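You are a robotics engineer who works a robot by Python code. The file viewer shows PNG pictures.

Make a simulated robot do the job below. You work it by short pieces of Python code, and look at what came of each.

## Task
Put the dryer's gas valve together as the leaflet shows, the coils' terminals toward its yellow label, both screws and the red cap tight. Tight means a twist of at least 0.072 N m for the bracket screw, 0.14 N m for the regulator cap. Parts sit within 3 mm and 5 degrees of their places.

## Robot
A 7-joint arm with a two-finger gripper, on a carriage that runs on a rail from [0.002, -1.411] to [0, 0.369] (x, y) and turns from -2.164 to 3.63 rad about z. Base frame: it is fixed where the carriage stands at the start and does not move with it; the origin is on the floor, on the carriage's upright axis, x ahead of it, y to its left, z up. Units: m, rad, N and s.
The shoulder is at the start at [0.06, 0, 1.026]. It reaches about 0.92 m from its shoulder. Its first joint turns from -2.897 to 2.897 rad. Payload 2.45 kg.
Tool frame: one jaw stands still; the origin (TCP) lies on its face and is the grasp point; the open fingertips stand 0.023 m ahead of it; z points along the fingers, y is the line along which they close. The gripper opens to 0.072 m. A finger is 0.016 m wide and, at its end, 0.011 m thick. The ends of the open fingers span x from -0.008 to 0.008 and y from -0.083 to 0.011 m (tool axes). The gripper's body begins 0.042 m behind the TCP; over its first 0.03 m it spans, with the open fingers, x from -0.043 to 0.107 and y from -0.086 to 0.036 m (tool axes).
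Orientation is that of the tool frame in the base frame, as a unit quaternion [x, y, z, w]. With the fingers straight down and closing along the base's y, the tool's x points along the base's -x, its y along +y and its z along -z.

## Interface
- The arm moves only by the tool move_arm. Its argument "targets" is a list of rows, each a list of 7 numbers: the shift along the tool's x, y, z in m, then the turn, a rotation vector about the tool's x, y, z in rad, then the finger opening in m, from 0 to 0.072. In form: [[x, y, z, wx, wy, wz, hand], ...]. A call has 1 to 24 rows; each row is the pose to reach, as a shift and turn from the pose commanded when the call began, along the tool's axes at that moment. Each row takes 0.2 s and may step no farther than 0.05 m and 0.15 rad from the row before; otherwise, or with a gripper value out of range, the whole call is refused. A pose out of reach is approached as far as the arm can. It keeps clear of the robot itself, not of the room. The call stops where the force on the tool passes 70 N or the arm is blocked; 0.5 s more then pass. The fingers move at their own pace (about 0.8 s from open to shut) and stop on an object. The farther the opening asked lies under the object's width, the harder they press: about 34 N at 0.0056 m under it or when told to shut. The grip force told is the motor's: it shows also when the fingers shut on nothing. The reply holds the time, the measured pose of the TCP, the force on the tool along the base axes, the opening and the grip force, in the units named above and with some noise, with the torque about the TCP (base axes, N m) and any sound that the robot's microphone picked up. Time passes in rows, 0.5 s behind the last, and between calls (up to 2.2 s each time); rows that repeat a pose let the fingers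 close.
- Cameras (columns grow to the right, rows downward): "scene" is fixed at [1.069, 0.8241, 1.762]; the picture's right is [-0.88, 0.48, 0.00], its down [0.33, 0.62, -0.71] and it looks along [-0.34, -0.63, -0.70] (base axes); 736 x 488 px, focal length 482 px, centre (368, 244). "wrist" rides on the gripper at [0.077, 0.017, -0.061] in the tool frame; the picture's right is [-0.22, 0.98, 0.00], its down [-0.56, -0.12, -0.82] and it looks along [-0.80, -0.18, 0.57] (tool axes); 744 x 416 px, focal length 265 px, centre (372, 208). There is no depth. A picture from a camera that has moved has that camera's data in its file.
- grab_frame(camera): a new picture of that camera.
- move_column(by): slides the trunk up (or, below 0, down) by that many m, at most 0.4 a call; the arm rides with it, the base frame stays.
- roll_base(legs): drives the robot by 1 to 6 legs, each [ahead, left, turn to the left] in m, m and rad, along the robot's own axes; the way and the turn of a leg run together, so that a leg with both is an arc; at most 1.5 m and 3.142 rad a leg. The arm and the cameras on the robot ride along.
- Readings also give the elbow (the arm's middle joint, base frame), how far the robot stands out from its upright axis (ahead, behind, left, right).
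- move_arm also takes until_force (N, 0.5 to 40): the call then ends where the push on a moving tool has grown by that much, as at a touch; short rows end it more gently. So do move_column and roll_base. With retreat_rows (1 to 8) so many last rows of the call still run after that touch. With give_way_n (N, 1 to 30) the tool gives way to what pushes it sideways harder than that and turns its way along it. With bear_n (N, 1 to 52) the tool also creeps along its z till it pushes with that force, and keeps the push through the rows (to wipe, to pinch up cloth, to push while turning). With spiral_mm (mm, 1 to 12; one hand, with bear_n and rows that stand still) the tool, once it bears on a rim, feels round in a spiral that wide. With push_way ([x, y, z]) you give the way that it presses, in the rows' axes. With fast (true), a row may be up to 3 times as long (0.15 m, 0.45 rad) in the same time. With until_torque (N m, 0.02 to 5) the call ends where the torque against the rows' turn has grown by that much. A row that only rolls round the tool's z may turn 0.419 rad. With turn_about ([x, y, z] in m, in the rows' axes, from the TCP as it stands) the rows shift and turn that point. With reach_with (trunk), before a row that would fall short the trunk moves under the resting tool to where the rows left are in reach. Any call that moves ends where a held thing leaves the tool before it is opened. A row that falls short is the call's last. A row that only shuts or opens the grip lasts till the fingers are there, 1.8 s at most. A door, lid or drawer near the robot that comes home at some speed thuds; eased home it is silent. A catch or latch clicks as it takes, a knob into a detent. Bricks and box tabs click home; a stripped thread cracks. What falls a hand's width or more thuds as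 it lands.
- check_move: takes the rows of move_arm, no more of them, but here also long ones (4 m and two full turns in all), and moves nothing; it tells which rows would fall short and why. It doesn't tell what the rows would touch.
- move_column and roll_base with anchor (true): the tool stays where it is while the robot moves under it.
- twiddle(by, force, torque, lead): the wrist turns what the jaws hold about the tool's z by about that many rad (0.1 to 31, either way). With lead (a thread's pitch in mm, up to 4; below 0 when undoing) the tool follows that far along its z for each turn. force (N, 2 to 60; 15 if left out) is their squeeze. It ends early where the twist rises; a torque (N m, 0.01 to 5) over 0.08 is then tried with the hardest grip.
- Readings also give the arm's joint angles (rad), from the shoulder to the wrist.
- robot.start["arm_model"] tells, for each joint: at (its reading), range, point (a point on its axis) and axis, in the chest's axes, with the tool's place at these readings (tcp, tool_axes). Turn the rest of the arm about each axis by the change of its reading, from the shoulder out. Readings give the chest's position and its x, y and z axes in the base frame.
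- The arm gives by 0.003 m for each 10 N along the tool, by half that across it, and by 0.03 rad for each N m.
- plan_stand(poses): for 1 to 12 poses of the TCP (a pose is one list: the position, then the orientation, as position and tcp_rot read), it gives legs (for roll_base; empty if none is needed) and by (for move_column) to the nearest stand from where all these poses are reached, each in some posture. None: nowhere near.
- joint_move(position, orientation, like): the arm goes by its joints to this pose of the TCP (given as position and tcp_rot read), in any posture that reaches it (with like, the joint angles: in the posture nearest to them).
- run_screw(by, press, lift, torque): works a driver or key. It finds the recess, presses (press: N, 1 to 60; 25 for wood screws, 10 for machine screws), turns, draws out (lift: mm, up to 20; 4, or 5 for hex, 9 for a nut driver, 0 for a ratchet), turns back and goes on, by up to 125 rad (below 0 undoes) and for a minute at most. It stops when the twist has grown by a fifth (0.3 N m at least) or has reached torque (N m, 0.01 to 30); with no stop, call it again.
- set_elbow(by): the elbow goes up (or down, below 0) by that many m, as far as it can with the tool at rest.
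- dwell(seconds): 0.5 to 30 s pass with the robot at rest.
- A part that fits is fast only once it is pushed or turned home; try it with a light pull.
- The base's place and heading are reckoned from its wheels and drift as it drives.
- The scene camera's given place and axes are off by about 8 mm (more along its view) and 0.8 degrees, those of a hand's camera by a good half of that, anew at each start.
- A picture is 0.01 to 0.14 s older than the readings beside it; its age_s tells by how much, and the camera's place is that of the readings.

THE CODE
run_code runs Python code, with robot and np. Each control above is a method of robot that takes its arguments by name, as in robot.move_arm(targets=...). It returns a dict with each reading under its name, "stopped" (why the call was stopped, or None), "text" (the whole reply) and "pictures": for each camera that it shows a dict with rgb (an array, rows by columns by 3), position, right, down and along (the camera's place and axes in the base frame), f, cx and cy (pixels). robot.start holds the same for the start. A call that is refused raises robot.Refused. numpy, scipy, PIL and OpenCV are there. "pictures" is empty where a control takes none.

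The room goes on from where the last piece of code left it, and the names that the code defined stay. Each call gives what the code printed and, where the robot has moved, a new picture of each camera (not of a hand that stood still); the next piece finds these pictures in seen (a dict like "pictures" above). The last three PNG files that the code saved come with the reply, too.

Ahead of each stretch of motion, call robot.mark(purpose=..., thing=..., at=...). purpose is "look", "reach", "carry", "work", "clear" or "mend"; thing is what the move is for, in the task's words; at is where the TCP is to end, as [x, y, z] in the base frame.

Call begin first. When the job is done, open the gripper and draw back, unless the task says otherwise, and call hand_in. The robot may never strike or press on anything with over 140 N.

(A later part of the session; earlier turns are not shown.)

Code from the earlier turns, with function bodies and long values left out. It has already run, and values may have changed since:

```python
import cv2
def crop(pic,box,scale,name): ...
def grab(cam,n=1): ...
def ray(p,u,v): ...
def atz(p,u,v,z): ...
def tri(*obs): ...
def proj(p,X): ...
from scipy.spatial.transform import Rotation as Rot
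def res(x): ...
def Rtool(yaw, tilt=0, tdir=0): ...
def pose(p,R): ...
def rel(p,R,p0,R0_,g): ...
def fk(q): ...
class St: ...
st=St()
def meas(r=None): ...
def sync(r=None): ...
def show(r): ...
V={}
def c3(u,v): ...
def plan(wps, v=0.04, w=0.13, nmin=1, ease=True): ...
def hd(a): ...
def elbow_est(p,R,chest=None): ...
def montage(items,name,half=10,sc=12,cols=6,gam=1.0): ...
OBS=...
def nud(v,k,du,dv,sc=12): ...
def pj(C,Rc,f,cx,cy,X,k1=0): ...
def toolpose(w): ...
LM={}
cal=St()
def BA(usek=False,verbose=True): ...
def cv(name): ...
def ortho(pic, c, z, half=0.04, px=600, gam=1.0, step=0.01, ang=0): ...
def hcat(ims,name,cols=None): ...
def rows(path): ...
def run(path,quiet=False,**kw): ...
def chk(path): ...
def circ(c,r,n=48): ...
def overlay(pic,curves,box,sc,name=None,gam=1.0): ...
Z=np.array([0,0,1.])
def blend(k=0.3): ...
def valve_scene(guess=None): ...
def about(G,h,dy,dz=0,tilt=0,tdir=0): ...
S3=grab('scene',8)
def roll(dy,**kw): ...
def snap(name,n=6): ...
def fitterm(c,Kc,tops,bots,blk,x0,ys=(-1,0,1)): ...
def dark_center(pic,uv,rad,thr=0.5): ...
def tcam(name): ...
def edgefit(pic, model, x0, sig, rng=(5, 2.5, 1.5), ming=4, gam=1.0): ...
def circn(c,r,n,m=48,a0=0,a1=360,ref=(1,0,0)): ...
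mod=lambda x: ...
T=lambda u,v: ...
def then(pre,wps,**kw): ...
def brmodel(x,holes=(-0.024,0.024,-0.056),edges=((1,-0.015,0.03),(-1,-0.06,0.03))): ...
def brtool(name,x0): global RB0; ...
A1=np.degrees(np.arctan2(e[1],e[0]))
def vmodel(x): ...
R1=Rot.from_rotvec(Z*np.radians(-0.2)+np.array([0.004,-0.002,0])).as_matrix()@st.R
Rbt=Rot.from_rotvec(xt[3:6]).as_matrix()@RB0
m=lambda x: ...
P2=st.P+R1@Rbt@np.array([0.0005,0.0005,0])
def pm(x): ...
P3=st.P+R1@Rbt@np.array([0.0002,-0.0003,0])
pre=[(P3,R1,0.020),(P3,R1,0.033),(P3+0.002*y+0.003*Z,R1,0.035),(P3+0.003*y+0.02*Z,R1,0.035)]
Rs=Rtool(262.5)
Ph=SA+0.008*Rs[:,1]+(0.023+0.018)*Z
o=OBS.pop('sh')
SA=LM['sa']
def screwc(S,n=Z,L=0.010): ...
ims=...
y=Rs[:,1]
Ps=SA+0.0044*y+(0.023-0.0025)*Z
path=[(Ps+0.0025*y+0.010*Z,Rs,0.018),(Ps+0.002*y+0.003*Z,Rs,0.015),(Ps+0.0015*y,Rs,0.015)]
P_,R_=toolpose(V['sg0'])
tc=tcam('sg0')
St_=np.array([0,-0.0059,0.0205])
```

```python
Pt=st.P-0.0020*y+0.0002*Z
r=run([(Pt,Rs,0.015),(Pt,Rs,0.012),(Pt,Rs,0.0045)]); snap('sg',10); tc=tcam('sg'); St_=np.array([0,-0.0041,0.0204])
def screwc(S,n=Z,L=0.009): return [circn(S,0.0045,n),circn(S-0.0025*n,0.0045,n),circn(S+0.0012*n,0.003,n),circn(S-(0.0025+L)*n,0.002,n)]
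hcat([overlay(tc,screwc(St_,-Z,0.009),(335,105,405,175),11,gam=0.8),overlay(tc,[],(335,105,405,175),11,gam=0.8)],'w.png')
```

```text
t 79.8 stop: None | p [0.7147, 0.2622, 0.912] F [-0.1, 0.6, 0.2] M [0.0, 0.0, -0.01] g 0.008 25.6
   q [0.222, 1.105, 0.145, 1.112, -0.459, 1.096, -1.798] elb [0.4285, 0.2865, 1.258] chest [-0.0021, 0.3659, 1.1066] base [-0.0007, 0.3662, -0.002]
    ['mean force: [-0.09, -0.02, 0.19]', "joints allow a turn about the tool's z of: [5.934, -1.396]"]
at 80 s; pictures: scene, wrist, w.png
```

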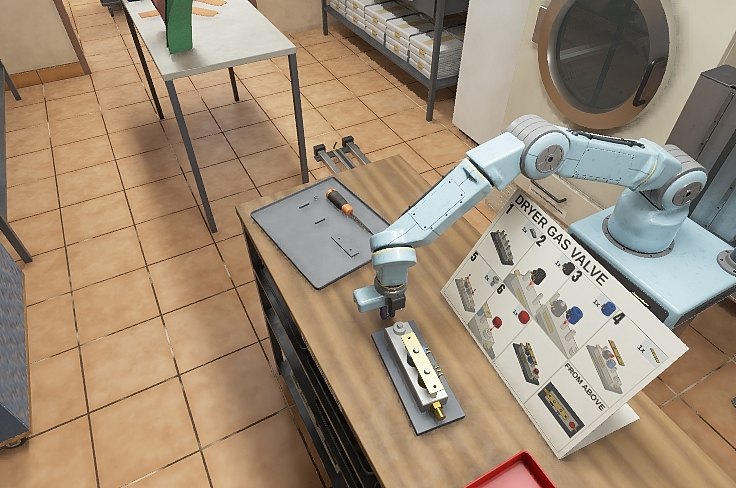

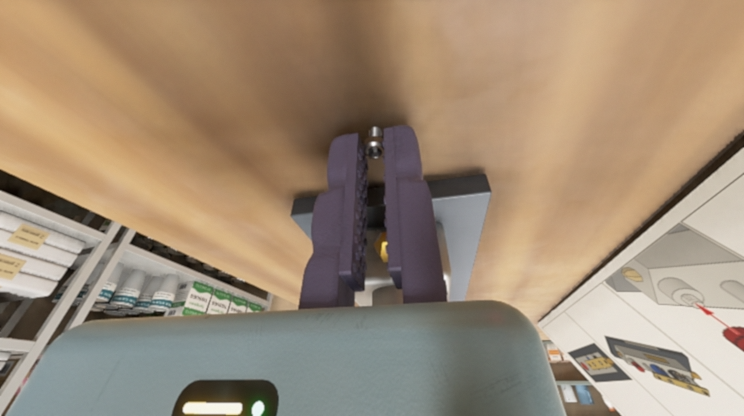

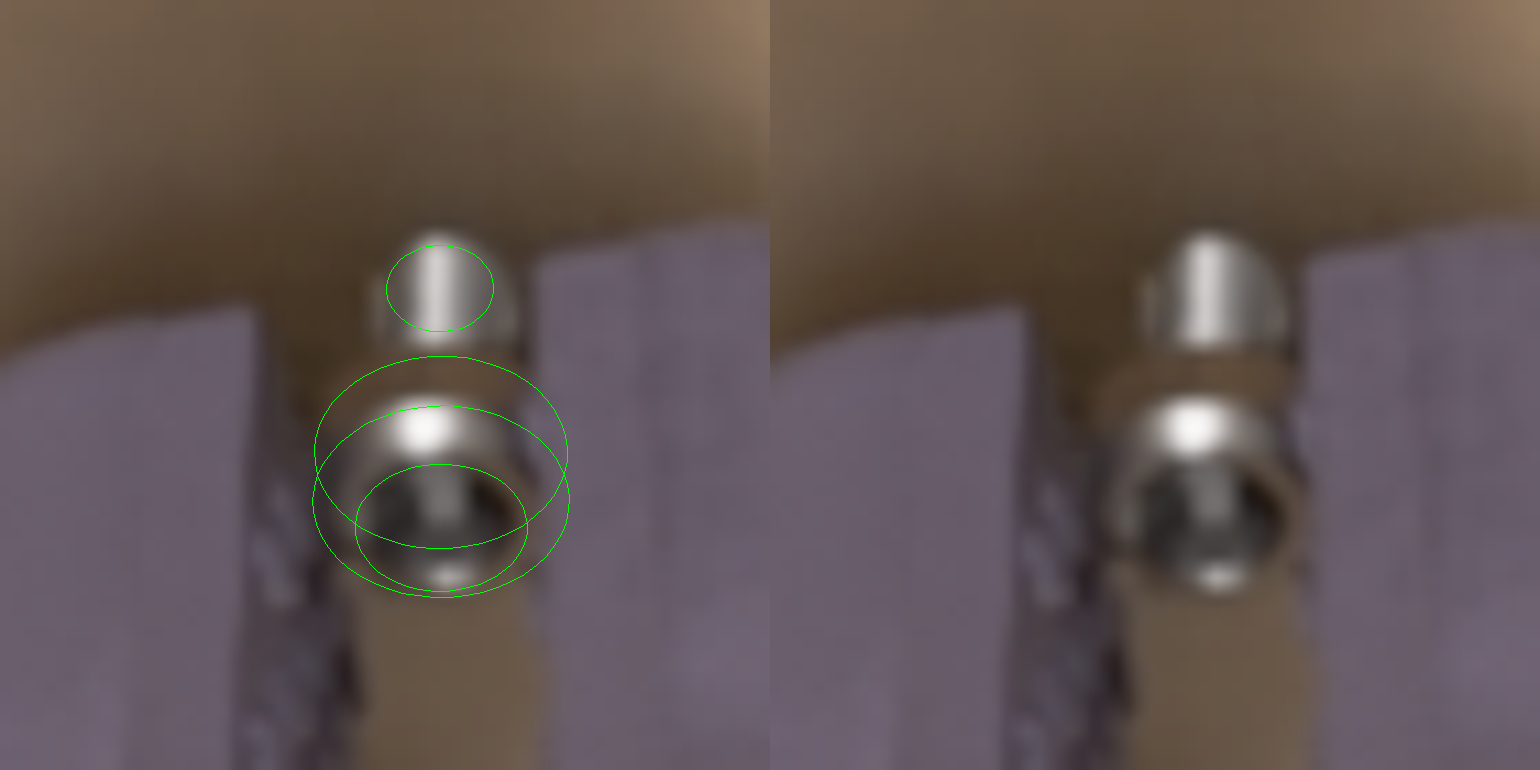

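```python
St_=np.array([0.0002,-0.0041,0.0207]); tipT=St_+[0,0,0.0117]
H1=LM['n1']*[1,1,0]+0.9598*Z
Pp=H1+0.007*Z-Rs@tipT
robot.mark(purpose='carry',thing='bracket screw',at=[float(v) for v in Pp-0.010*Z])
path=plan([(st.P+np.array([0,0.002,0.04]),Rs),(np.array([0.72,0.30,1.002]),Rs),(Pp,Rs)],v=0.03); print([(p.round(3).tolist()) for p,R,g in path])
r=run(path); blend(); snap('sp',10); c=cv('sp')
P_,R_=toolpose(V['sp'])
hm=lambda x:[circn(x[:3],x[3],Z,32)]
hcat([overlay(c,screwc(P_+R_@St_)+hm(np.r_[H1,0.0028]),(325,75,425,175),7.5,gam=0.8),overlay(c,[],(325,75,425,175),7.5,gam=0.8)],'w.png')
```

```text
[[0.713, 0.263, 0.928], [0.713, 0.265, 0.956], [0.716, 0.279, 0.987], [0.72, 0.301, 1.002], [0.724, 0.326, 1.002], [0.728, 0.357, 1.001], [0.73, 0.374, 0.999]]
t 81.7 stop: None | p [0.7304, 0.3733, 0.998] F [-0.5, 0.4, -0.1] M [0.02, 0.01, -0.02] g 0.008 25.6
   q [0.045, 1.012, 0.14, 1.025, -0.503, 1.311, -1.721] elb [0.4237, 0.3509, 1.2914] chest [-0.0021, 0.3657, 1.1066] base [-0.0007, 0.3662, -0.002]
    ["joints allow a turn about the tool's z of: [6.109, -1.396]"]
at 82 s; pictures: scene, wrist, w.png
```

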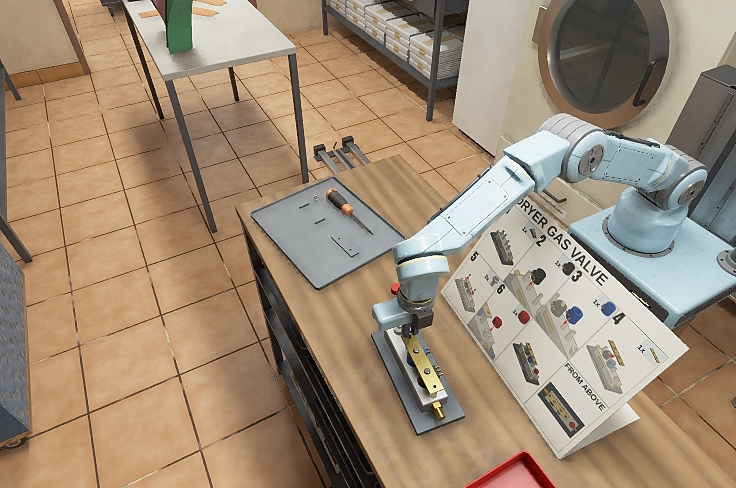

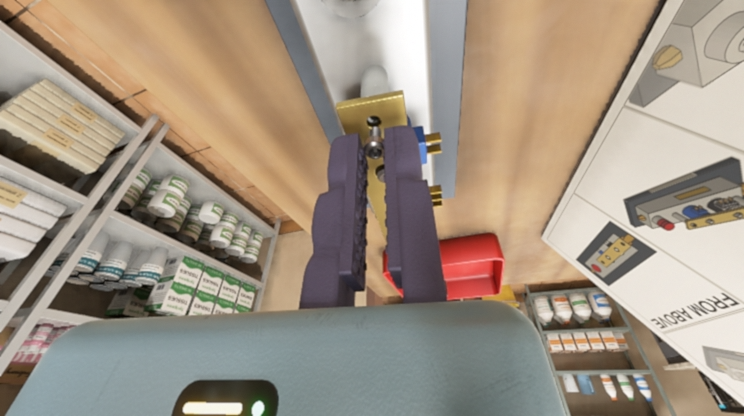

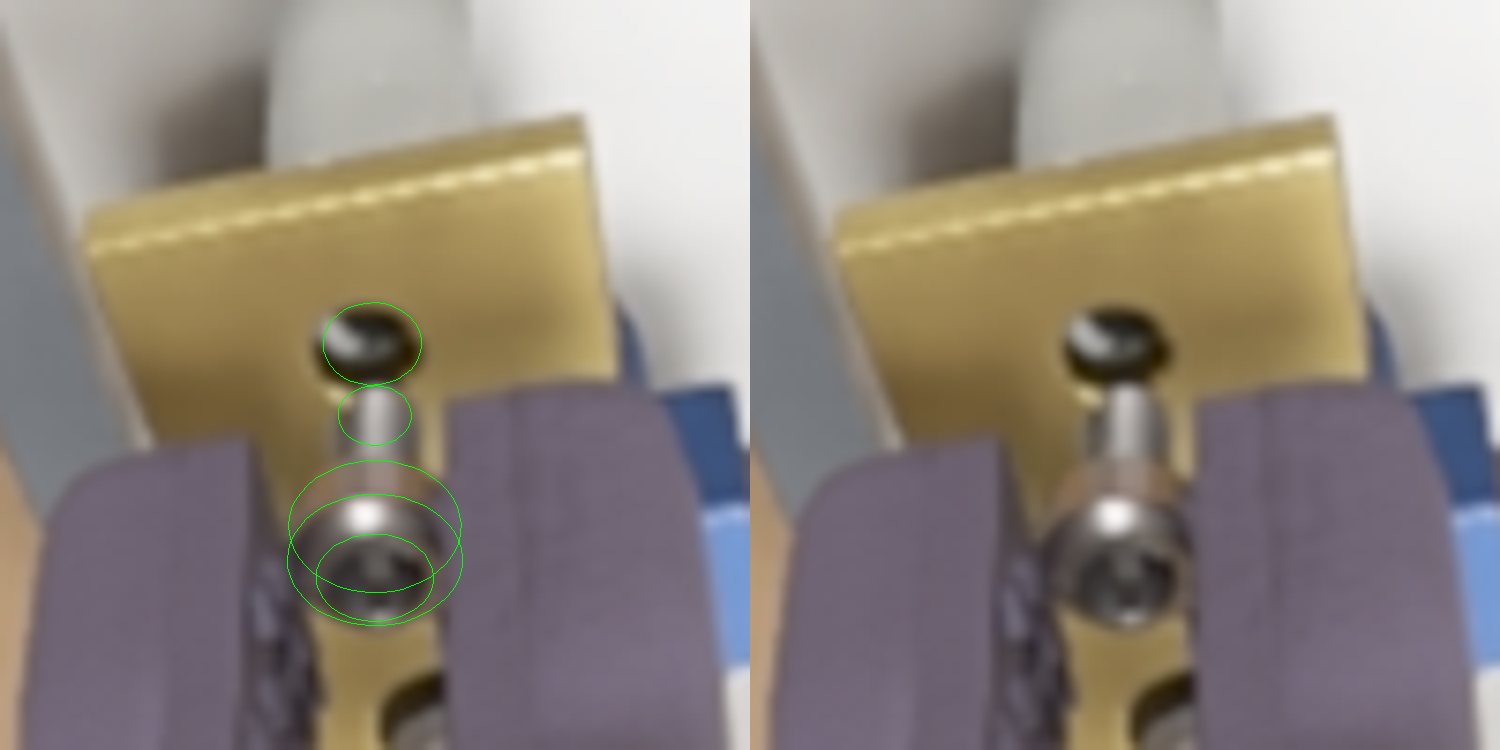

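```python
def endmodel(x,sg=1):
    a=hd(A1)*sg;n=hd(A1+90)*sg;C=np.array(x[:3]); L=np.linspace
    return [circn(C,x[3],Z,24,60,300,ref=a),L(C+x[4]*n-0.008*a,C+x[4]*n+0.004*a,14),L(C-x[4]*n-0.008*a,C-x[4]*n+0.002*a,14)]
x,e_,k=edgefit(c,endmodel,np.r_[H1+[0.0002,0.0006,0],0.0029,0.014],[.002,.002,.0006,.0002,.0002],rng=(2,1.5,1)); print(x,e_,k,H1)
print(atz(c,325+368/7.5,75+351/7.5,0.9598), atz(cv('kd'),260+601/6,20+385/6,0.9598))
tipw=P_+R_@tipT; print('tip',tipw,P_,st.P,R_[:,2])
overlay(c,endmodel(x),(325,75,425,175),10,'w.png',gam=0.8)
```

```text
[0.7349 0.374  0.9598 0.003  0.014 ] 0.11447365459516362 0.9622641509433962 [0.7344 0.3736 0.9598]
[0.7348 0.3739 0.9598] [0.735  0.3738 0.9598]
tip [0.7341 0.373  0.9666] [0.73   0.3738 0.999 ] [0.7304 0.374  0.9988] [ 0.0009 -0.0019 -1.    ]
at 82 s; pictures: w.png
```

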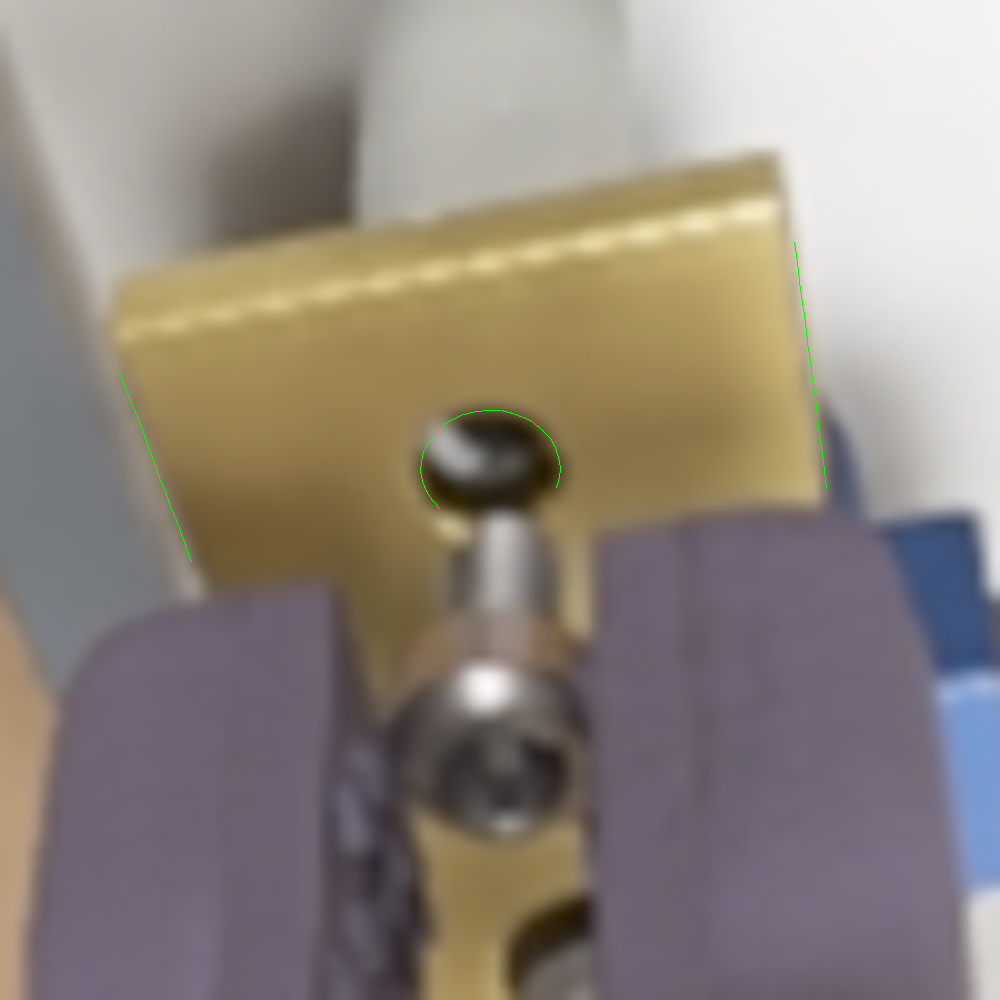

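```python
st.P=P_.copy(); P1=st.P+np.array([0.0007,0.0009,0])
path=[(P1-d*Z,Rs,0.0045) for d in (0.003,0.005,0.0065,0.008,0.009,0.010,0.011,0.012,0.013,0.014,0.015)]
r=run(path,until_force=2.5); snap('sp2',10); P_,R_=toolpose(V['sp2']); print(P1-P_); c=cv('sp2'); H1=x[:3]
hcat([overlay(c,screwc(P_+R_@St_)+endmodel(x),(325,75,425,175),7.5,gam=0.8),overlay(c,[],(325,75,425,175),7.5,gam=0.8)],'w.png')
```

```text
resync; off by [-0.0008 -0.0005  0.004 ]
t 83.9 stop: stopped in row 9: the force on the tool changed by as much as was asked; the commanded pose now lies on the row's line, as far along as the tool got | p [0.7299, 0.3742, 0.988] F [-0.7, 0.3, 0.4] M [-0.03, 0.0, -0.01] g 0.008 19.2
   q [0.045, 1.026, 0.141, 1.031, -0.499, 1.286, -1.709] elb [0.4252, 0.352, 1.2853] chest [-0.0021, 0.3659, 1.1066] base [-0.0007, 0.3662, -0.002]
    ["joints allow a turn about the tool's z of: [6.109, -1.396]", "stopped in row 9: the force on the tool changed by as much as was asked; the commanded pose now lies on the row's line, as far along as the tool got"]
[ 0.0008 -0.0002  0.011 ]
at 84 s; pictures: scene, wrist, w.png
```

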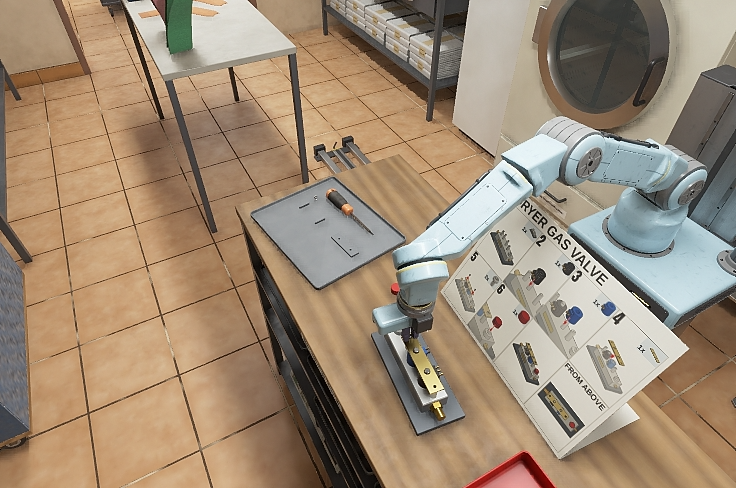

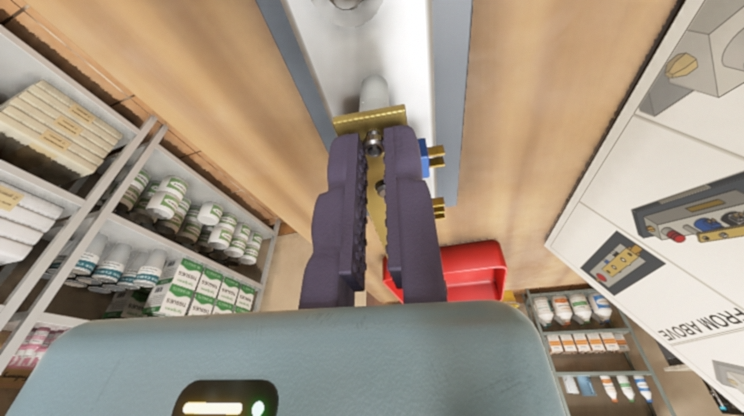

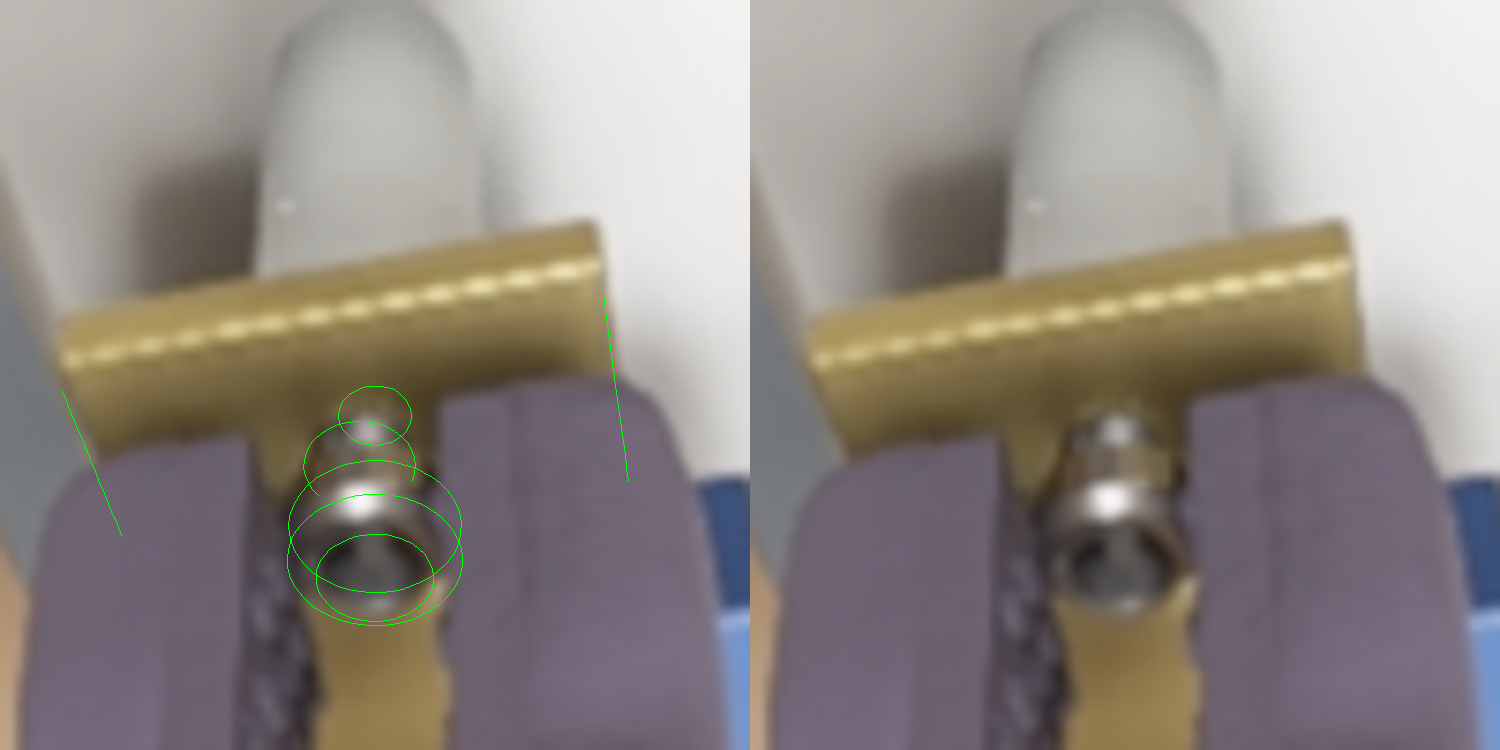

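```python
robot.mark(purpose='work',thing='bracket screw',at=[float(v) for v in P_-0.004*Z])
r=robot.twiddle(by=6.3,lead=0.8,force=15,torque=0.08); st.last=r; sync(); show(r); print(r['tcp_rot'])
snap('t1',10); crop(V['t1'],(315,75,435,195),10,'w.png')
```

```text
t 108.3 stop: the grip shut on nothing | p [0.7353, 0.3645, 0.9913] F [0.3, -0.8, 0.0] M [-0.04, 0.0, 0.0] g 0.0 27.0
   q [-0.377, 1.218, -1.009, 1.004, 0.483, 1.576, 2.873] elb [0.4329, 0.4787, 1.2289] chest [-0.0021, 0.3659, 1.1066] base [-0.0007, 0.3662, -0.002]
    ['mean force: [-0.07, -0.16, 0.08]', 'fingers rolled: 5.533', 'strokes: 3', 'stopped: the grip shut on nothing']
[0.949, -0.316, 0.006, 0.004]
at 108 s; pictures: scene, wrist, w.png
```

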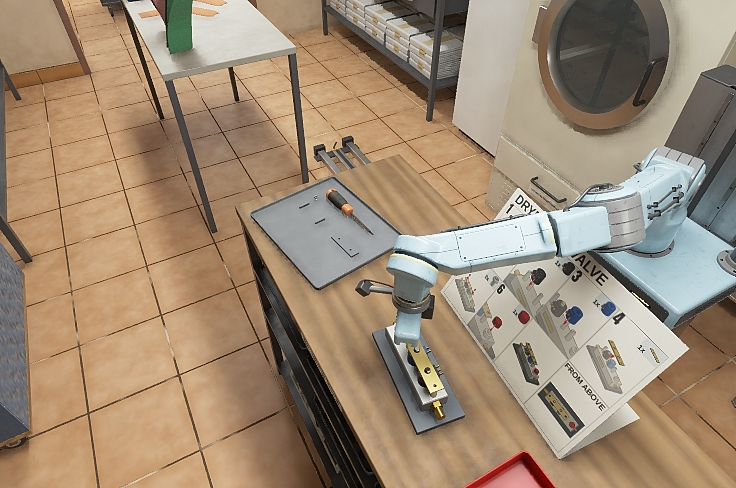

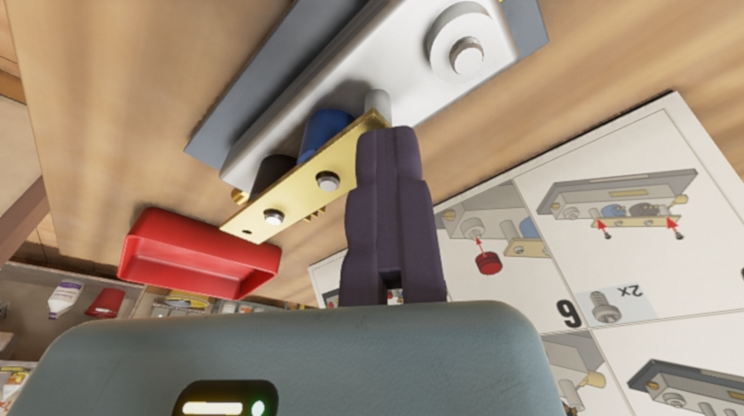

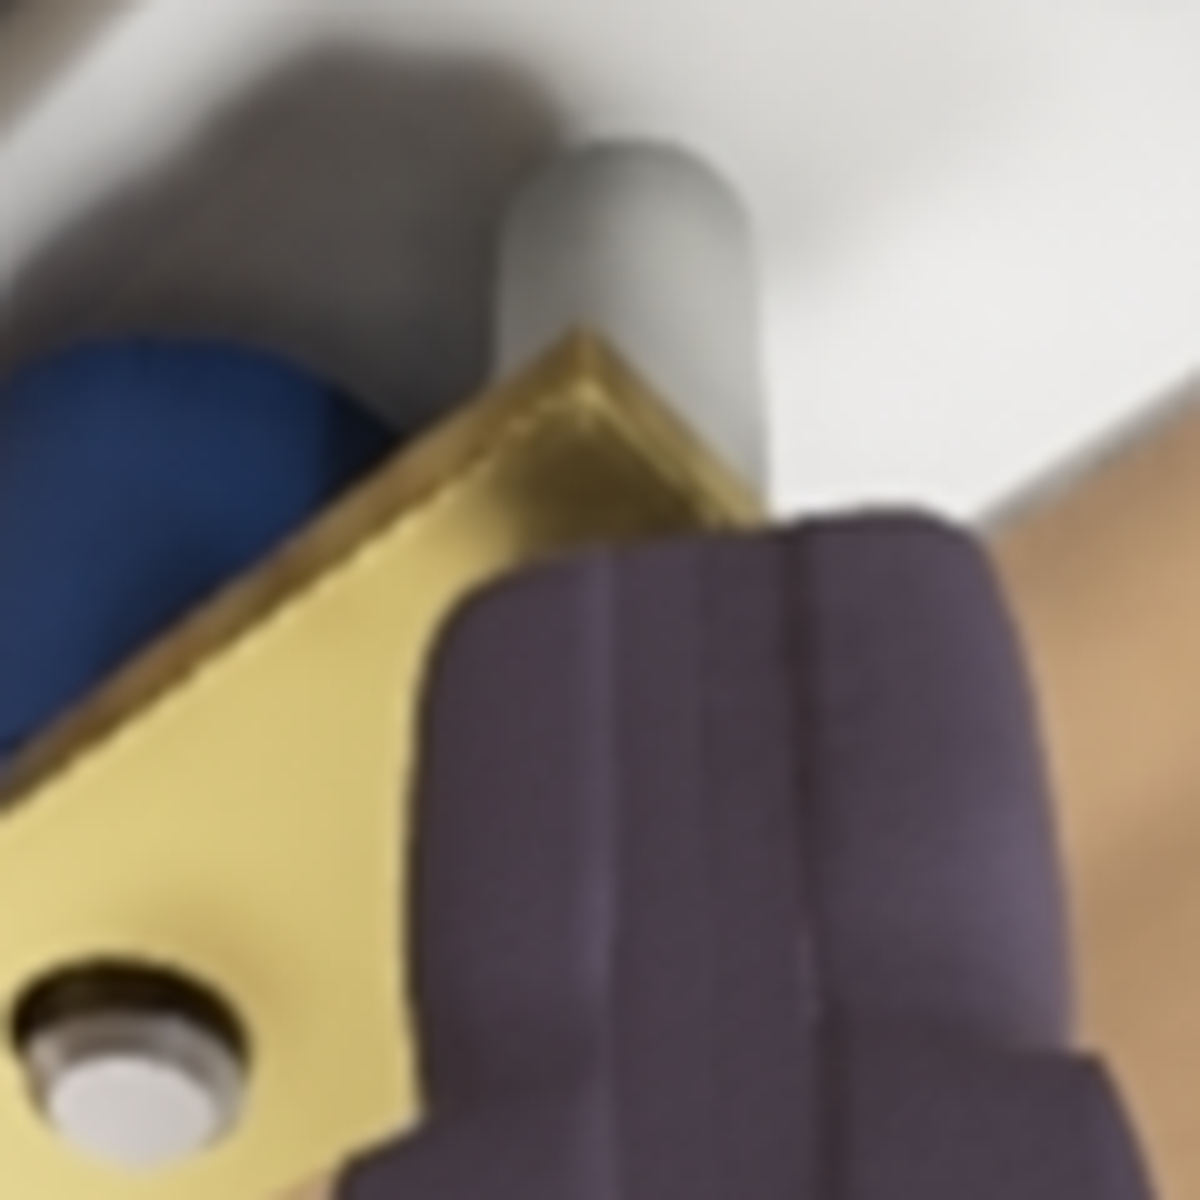

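```python
S6=grab('scene',6)
P_,R_=toolpose(V['t1']); st.P,st.R=P_.copy(),R_.copy(); st.g=0.0
h0=np.degrees(np.arctan2(R_[1,0],R_[0,0])); print(h0,R_[:,2],P_)
robot.mark(purpose='mend',thing='bracket screw',at=[float(v) for v in H1+0.033*Z])
P1=H1*[1,1,0]+0.994*Z+0.008*Rtool(h0)[:,1]
r=run([((st.P+P1)/2+0.001*Z,Rtool(h0+2),0.008),(P1,Rtool(h0+6),0.017)]); snap('t1b',10)
hcat([overlay(V['t1b'],[],(325,85,425,185),7.5,gam=0.8),overlay(cv('t1b'),[circn(H1,0.003,Z)]+screwc(H1+0.007*Z),(325,85,425,185),7.5,gam=0.8)],'w.png')
hcat([overlay(S3,[],(430,180,700,470),2.7),overlay(S6,[],(430,180,700,470),2.7)],'s.png')
```

```text
-36.88744800759012 [ 0.0081 -0.0119 -0.9999] [0.7352 0.3644 0.9913]
t 109.2 stop: None | p [0.7306, 0.367, 0.9931] F [-0.7, 0.3, 0.5] M [-0.03, 0.0, -0.01] g 0.0169 0.0
   q [-0.382, 1.194, -0.979, 1.03, 0.464, 1.562, 2.772] elb [0.4311, 0.4792, 1.2356] chest [-0.0022, 0.3659, 1.1066] base [-0.0007, 0.3662, -0.002]
    ["joints allow a turn about the tool's z of: [1.047, -6.283]"]
at 109 s; pictures: scene, wrist, w.png, s.png
```

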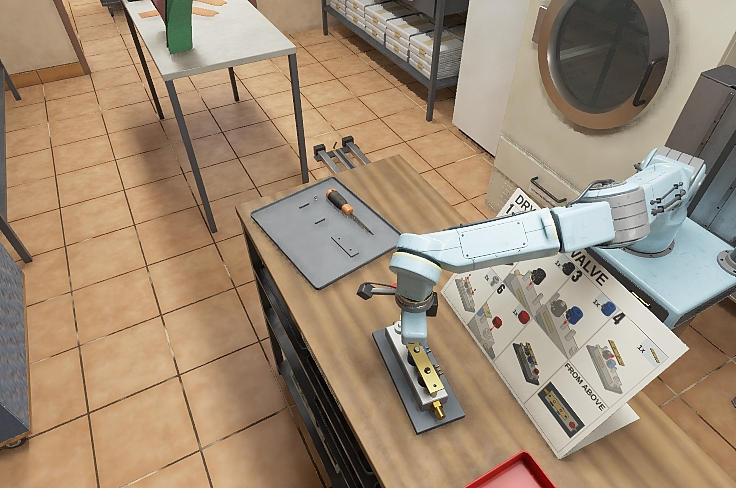

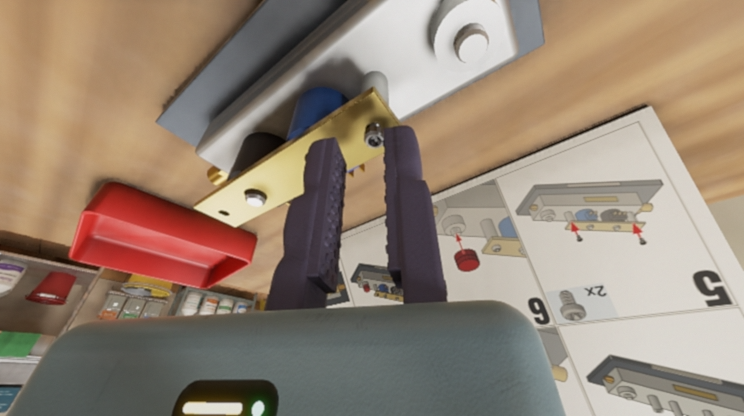

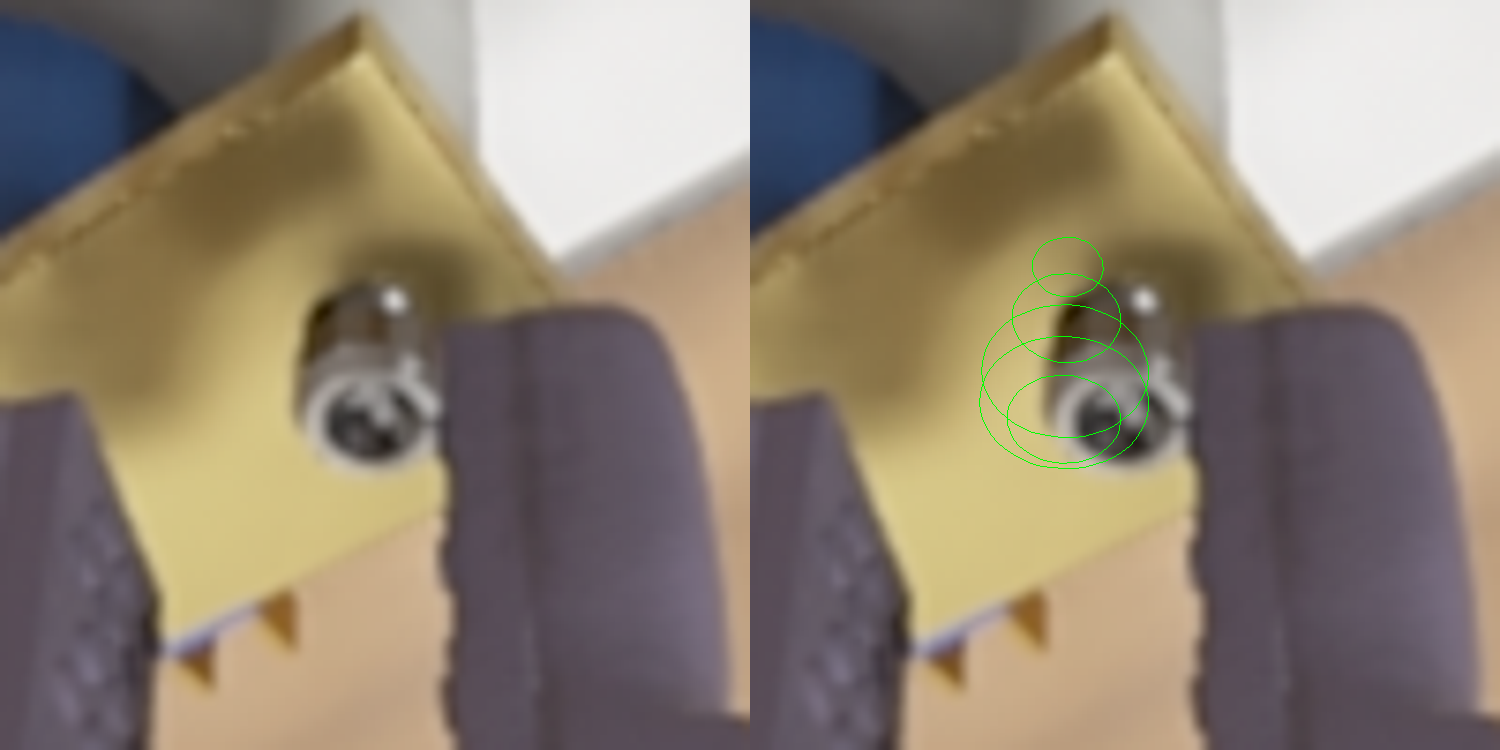

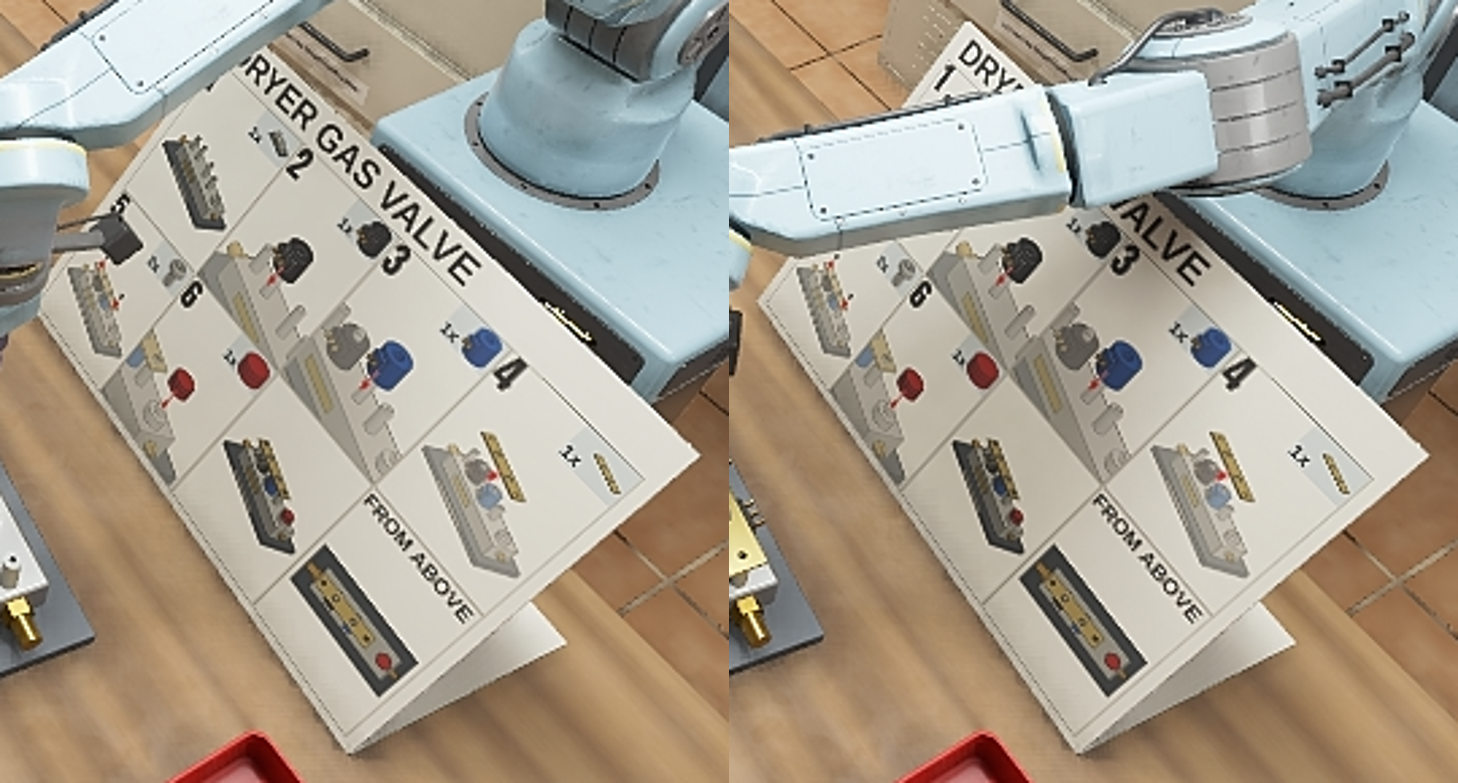

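```python
S7=grab('scene',8); V['S7']=S7
hcat([overlay(S3,[],(365,315,475,450),6.5),overlay(S7,[],(365,315,475,450),6.5)],'s.png')
c=cv('t1b'); crop(V['t1b'],(180,10,520,240),4.5,'w.png')
# shift of the far end in the scene picture
a_=cv2.cvtColor(S3['rgb'][395:440,405:470],cv2.COLOR_RGB2GRAY).astype(np.float32); b_=cv2.cvtColor(S7['rgb'][395:440,405:470],cv2.COLOR_RGB2GRAY).astype(np.float32)
M=np.eye(2,3,dtype=np.float32); cc,M=cv2.findTransformECC(a_,b_,M,cv2.MOTION_TRANSLATION); print(cc,M[:,2], atz(cv('S7'),438+M[0,2],415+M[1,2],0.91)-atz(cv('S7'),438,415,0.91))
```

```text
0.9667724964945843 [ 0.0904 -0.7933] [-0.001  -0.0012  0.    ]
at 109 s; pictures: s.png, w.png
```

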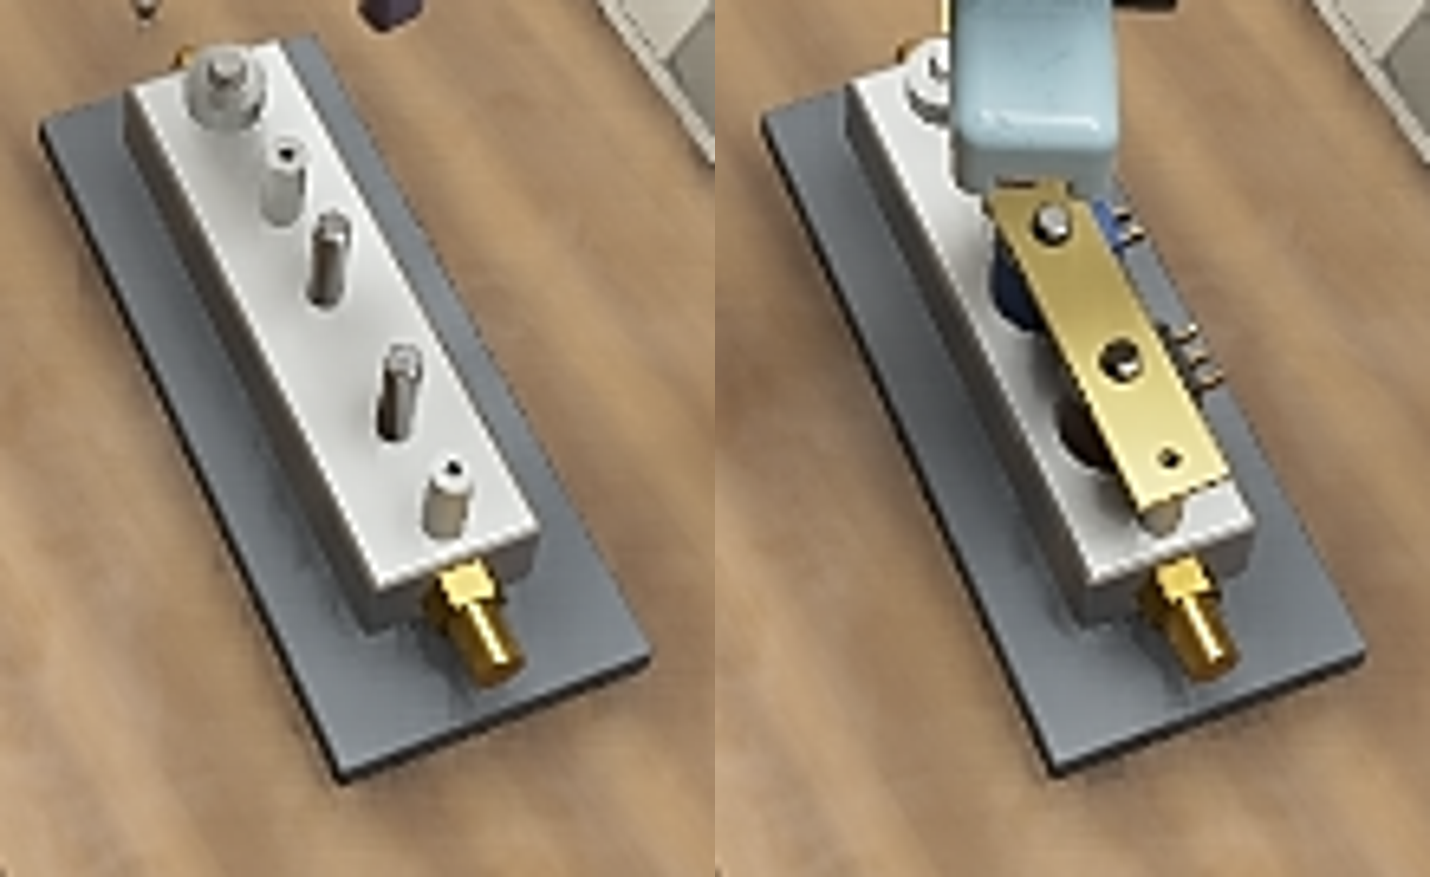

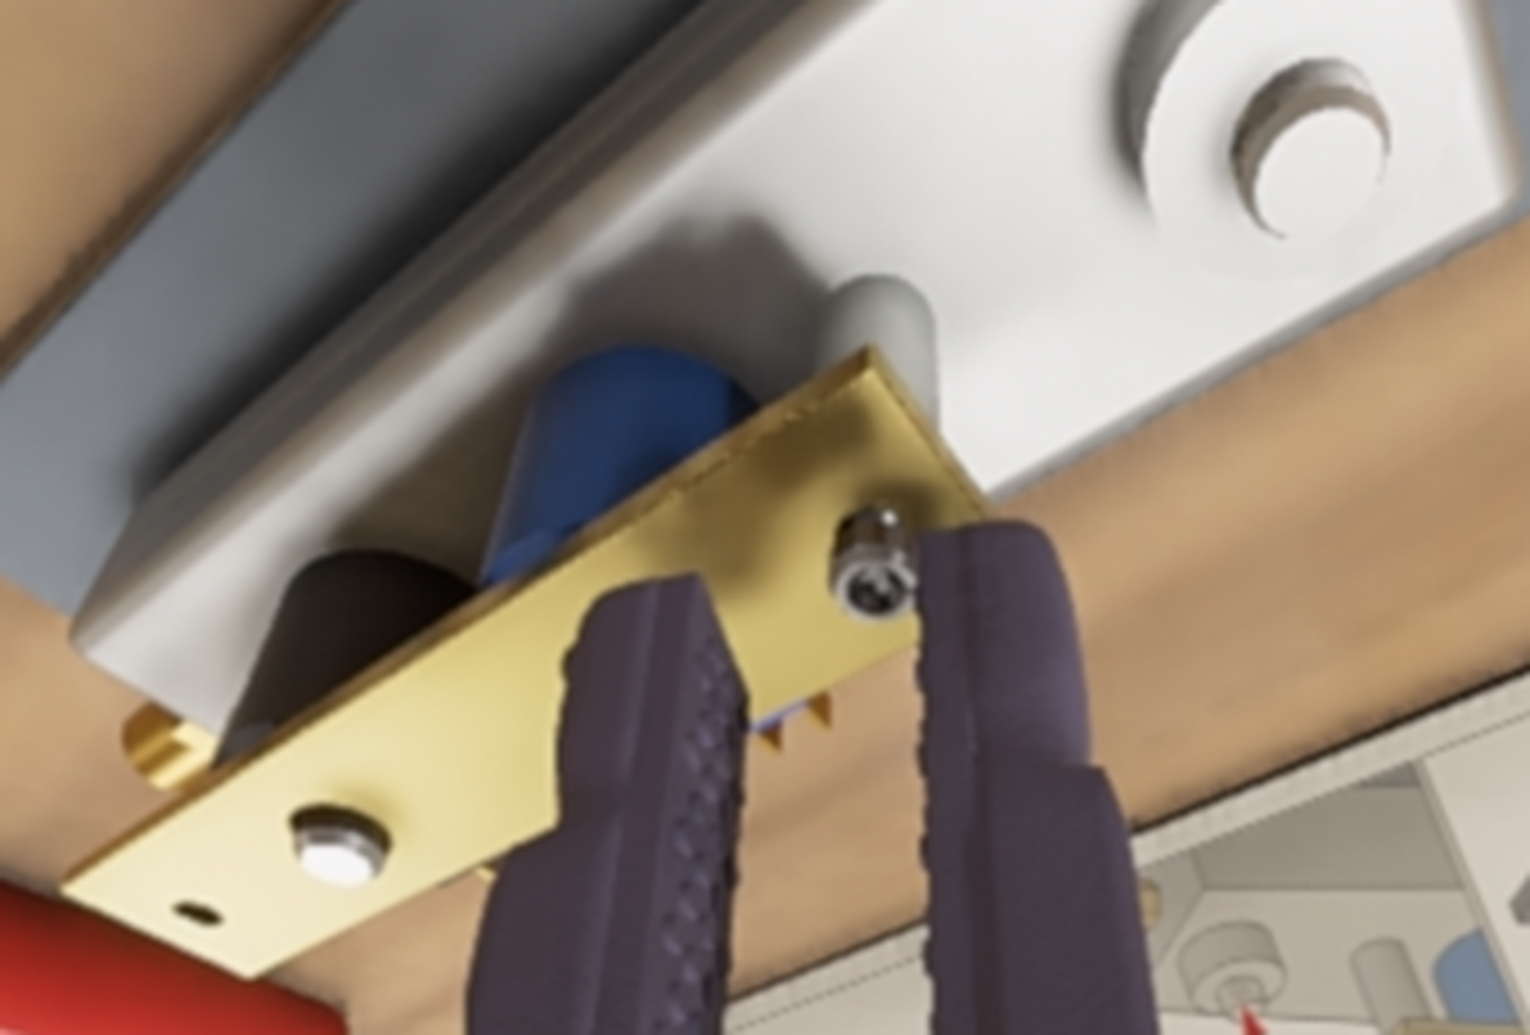

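```python
T=lambda u,v:np.array([180+u/4.5,10+v/4.5])
rg=atz(c,*T(1319,173),0.9448); p2=atz(c,*T(338,866),0.9645); h2=atz(c,*T(198,914),0.9598); print(rg,p2,h2,rg-LM['nreg'],p2-LM['np2'],h2-LM['n2'])
a=(h2-rg)*[1,1,0];print(np.linalg.norm(a));a/=np.linalg.norm(a); A1=np.degrees(np.arctan2(a[1],a[0])); H1=rg*[1,1,0]+0.0438*a+0.9598*Z; print(A1,H1)
o,d=ray(c,*T(875,578)); t=((H1-o)[:2]@d[:2])/(d[:2]@d[:2]); print('head',o+t*d)
def arc(C,h0,h1,dy0,dy1,z0,z1,g0,g1,step=0.41):
    n=int(np.ceil(abs(np.radians(h1-h0))/step)); out=[]
    for s in np.arange(1,n+1)/n:
        R=Rtool(h0+(h1-h0)*s); out.append((np.array([C[0],C[1],z0+(z1-z0)*s])+(dy0+(dy1-dy0)*s)*R[:,1],R,g0+(g1-g0)*s))
    return out
hc=h0+6
path=[(H1*[1,1,0]+0.997*Z+0.008*Rtool(hc+8)[:,1],Rtool(hc+8),0.017)]+arc(H1,hc+8,280,0.008,0.008,0.997,0.996,0.017,0.017,0.36)
print(len(path),chk(path))
try: r=run(path); blend(); snap('t2',10); crop(V['t2'],(315,75,435,195),10,'w.png')
except robot.Refused as ex: print('refused',ex)
```

```text
[0.7255 0.3287 0.9448] [0.7433 0.4516 0.9645] [0.7487 0.4836 0.9598] [-0.0031 -0.0015 -0.0005] [-0.0019 -0.0007  0.    ] [-0.0006 -0.0006  0.0036]
0.15662627282655395
81.49346177011911 [0.732  0.372  0.9598]
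head [0.7322 0.3723 0.9656]
16 every row is in reach
refused row 2 steps farther than a row can; nothing moved
at 109 s; pictures: scene, wrist
```

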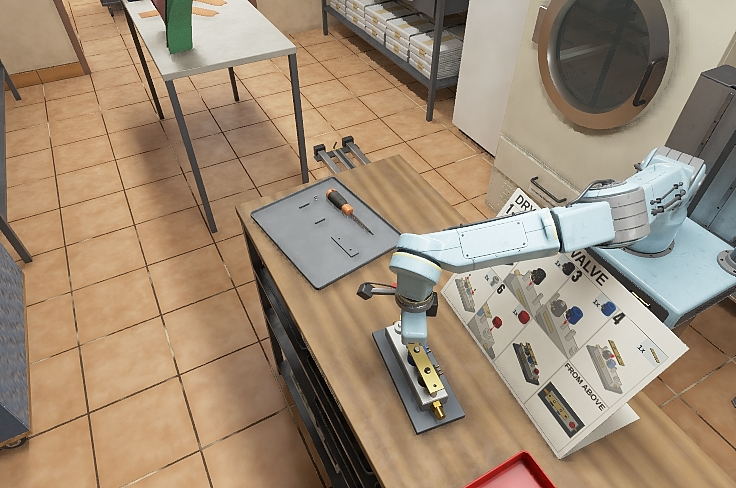

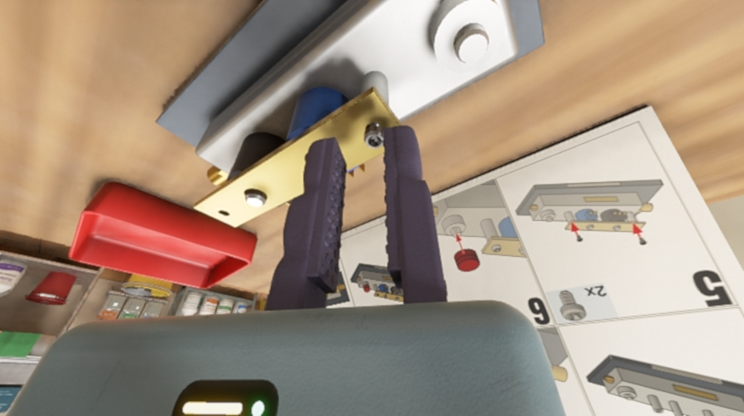

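```python
def rows_ab(path,ab):
    rr=rows(path); ab=np.array(ab,float)
    for a_,(p,R,g) in zip(rr,path): a_[:3]=[float(round(v,7)) for v in st.R.T@(p+R@ab-st.P)-ab]
    return rr
def runab(path,ab,quiet=False,**kw):
    r=robot.move_arm(targets=rows_ab(path,ab),turn_about=[float(v) for v in ab],**kw); st.last=r
    st.P,st.R,st.g=np.array(path[-1][0]),path[-1][1],path[-1][2]
    if not quiet: show(r)
    return r
path=[(H1*[1,1,0]+0.996*Z+0.008*Rtool(hc+8)[:,1],Rtool(hc+8),0.017)]+arc(H1,hc+8,280,0.008,0.008,0.996,0.996,0.017,0.017,0.36)
try:
    r=runab(path,[0,-0.008,0]); print('turn_about ok')
except robot.Refused as ex:
    print('refused',ex); r=run(path,fast=True)
snap('t2',10); P_,R_=toolpose(V['t2']); print(P_-st.P,Rot.from_matrix(R_@st.R.T).as_rotvec())
hcat([overlay(V['t2'],[],(315,75,415,175),7.5,gam=0.8),overlay(cv('t2'),[circn(H1,0.003,Z)]+screwc(H1+0.0058*Z)+endmodel(np.r_[H1,0.003,0.014]),(315,75,415,175),7.5,gam=0.8)],'w.png')
```

```text
refused row 2 steps farther than a row can; nothing moved
t 112.9 stop: None | p [0.7234, 0.3711, 0.9956] F [0.2, -0.2, 0.7] M [-0.01, 0.02, -0.02] g 0.0169 0.1
   q [0.119, 1.011, 0.286, 1.063, -0.637, 1.302, -1.953] elb [0.422, 0.3339, 1.2906] chest [-0.002, 0.3659, 1.1066] base [-0.0007, 0.3662, -0.002]
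    ["joints allow a turn about the tool's z of: [6.283, -1.222]"]
[-0.0003  0.001   0.    ] [-0.0034  0.0035  0.0028]
at 113 s; pictures: scene, wrist, w.png
```

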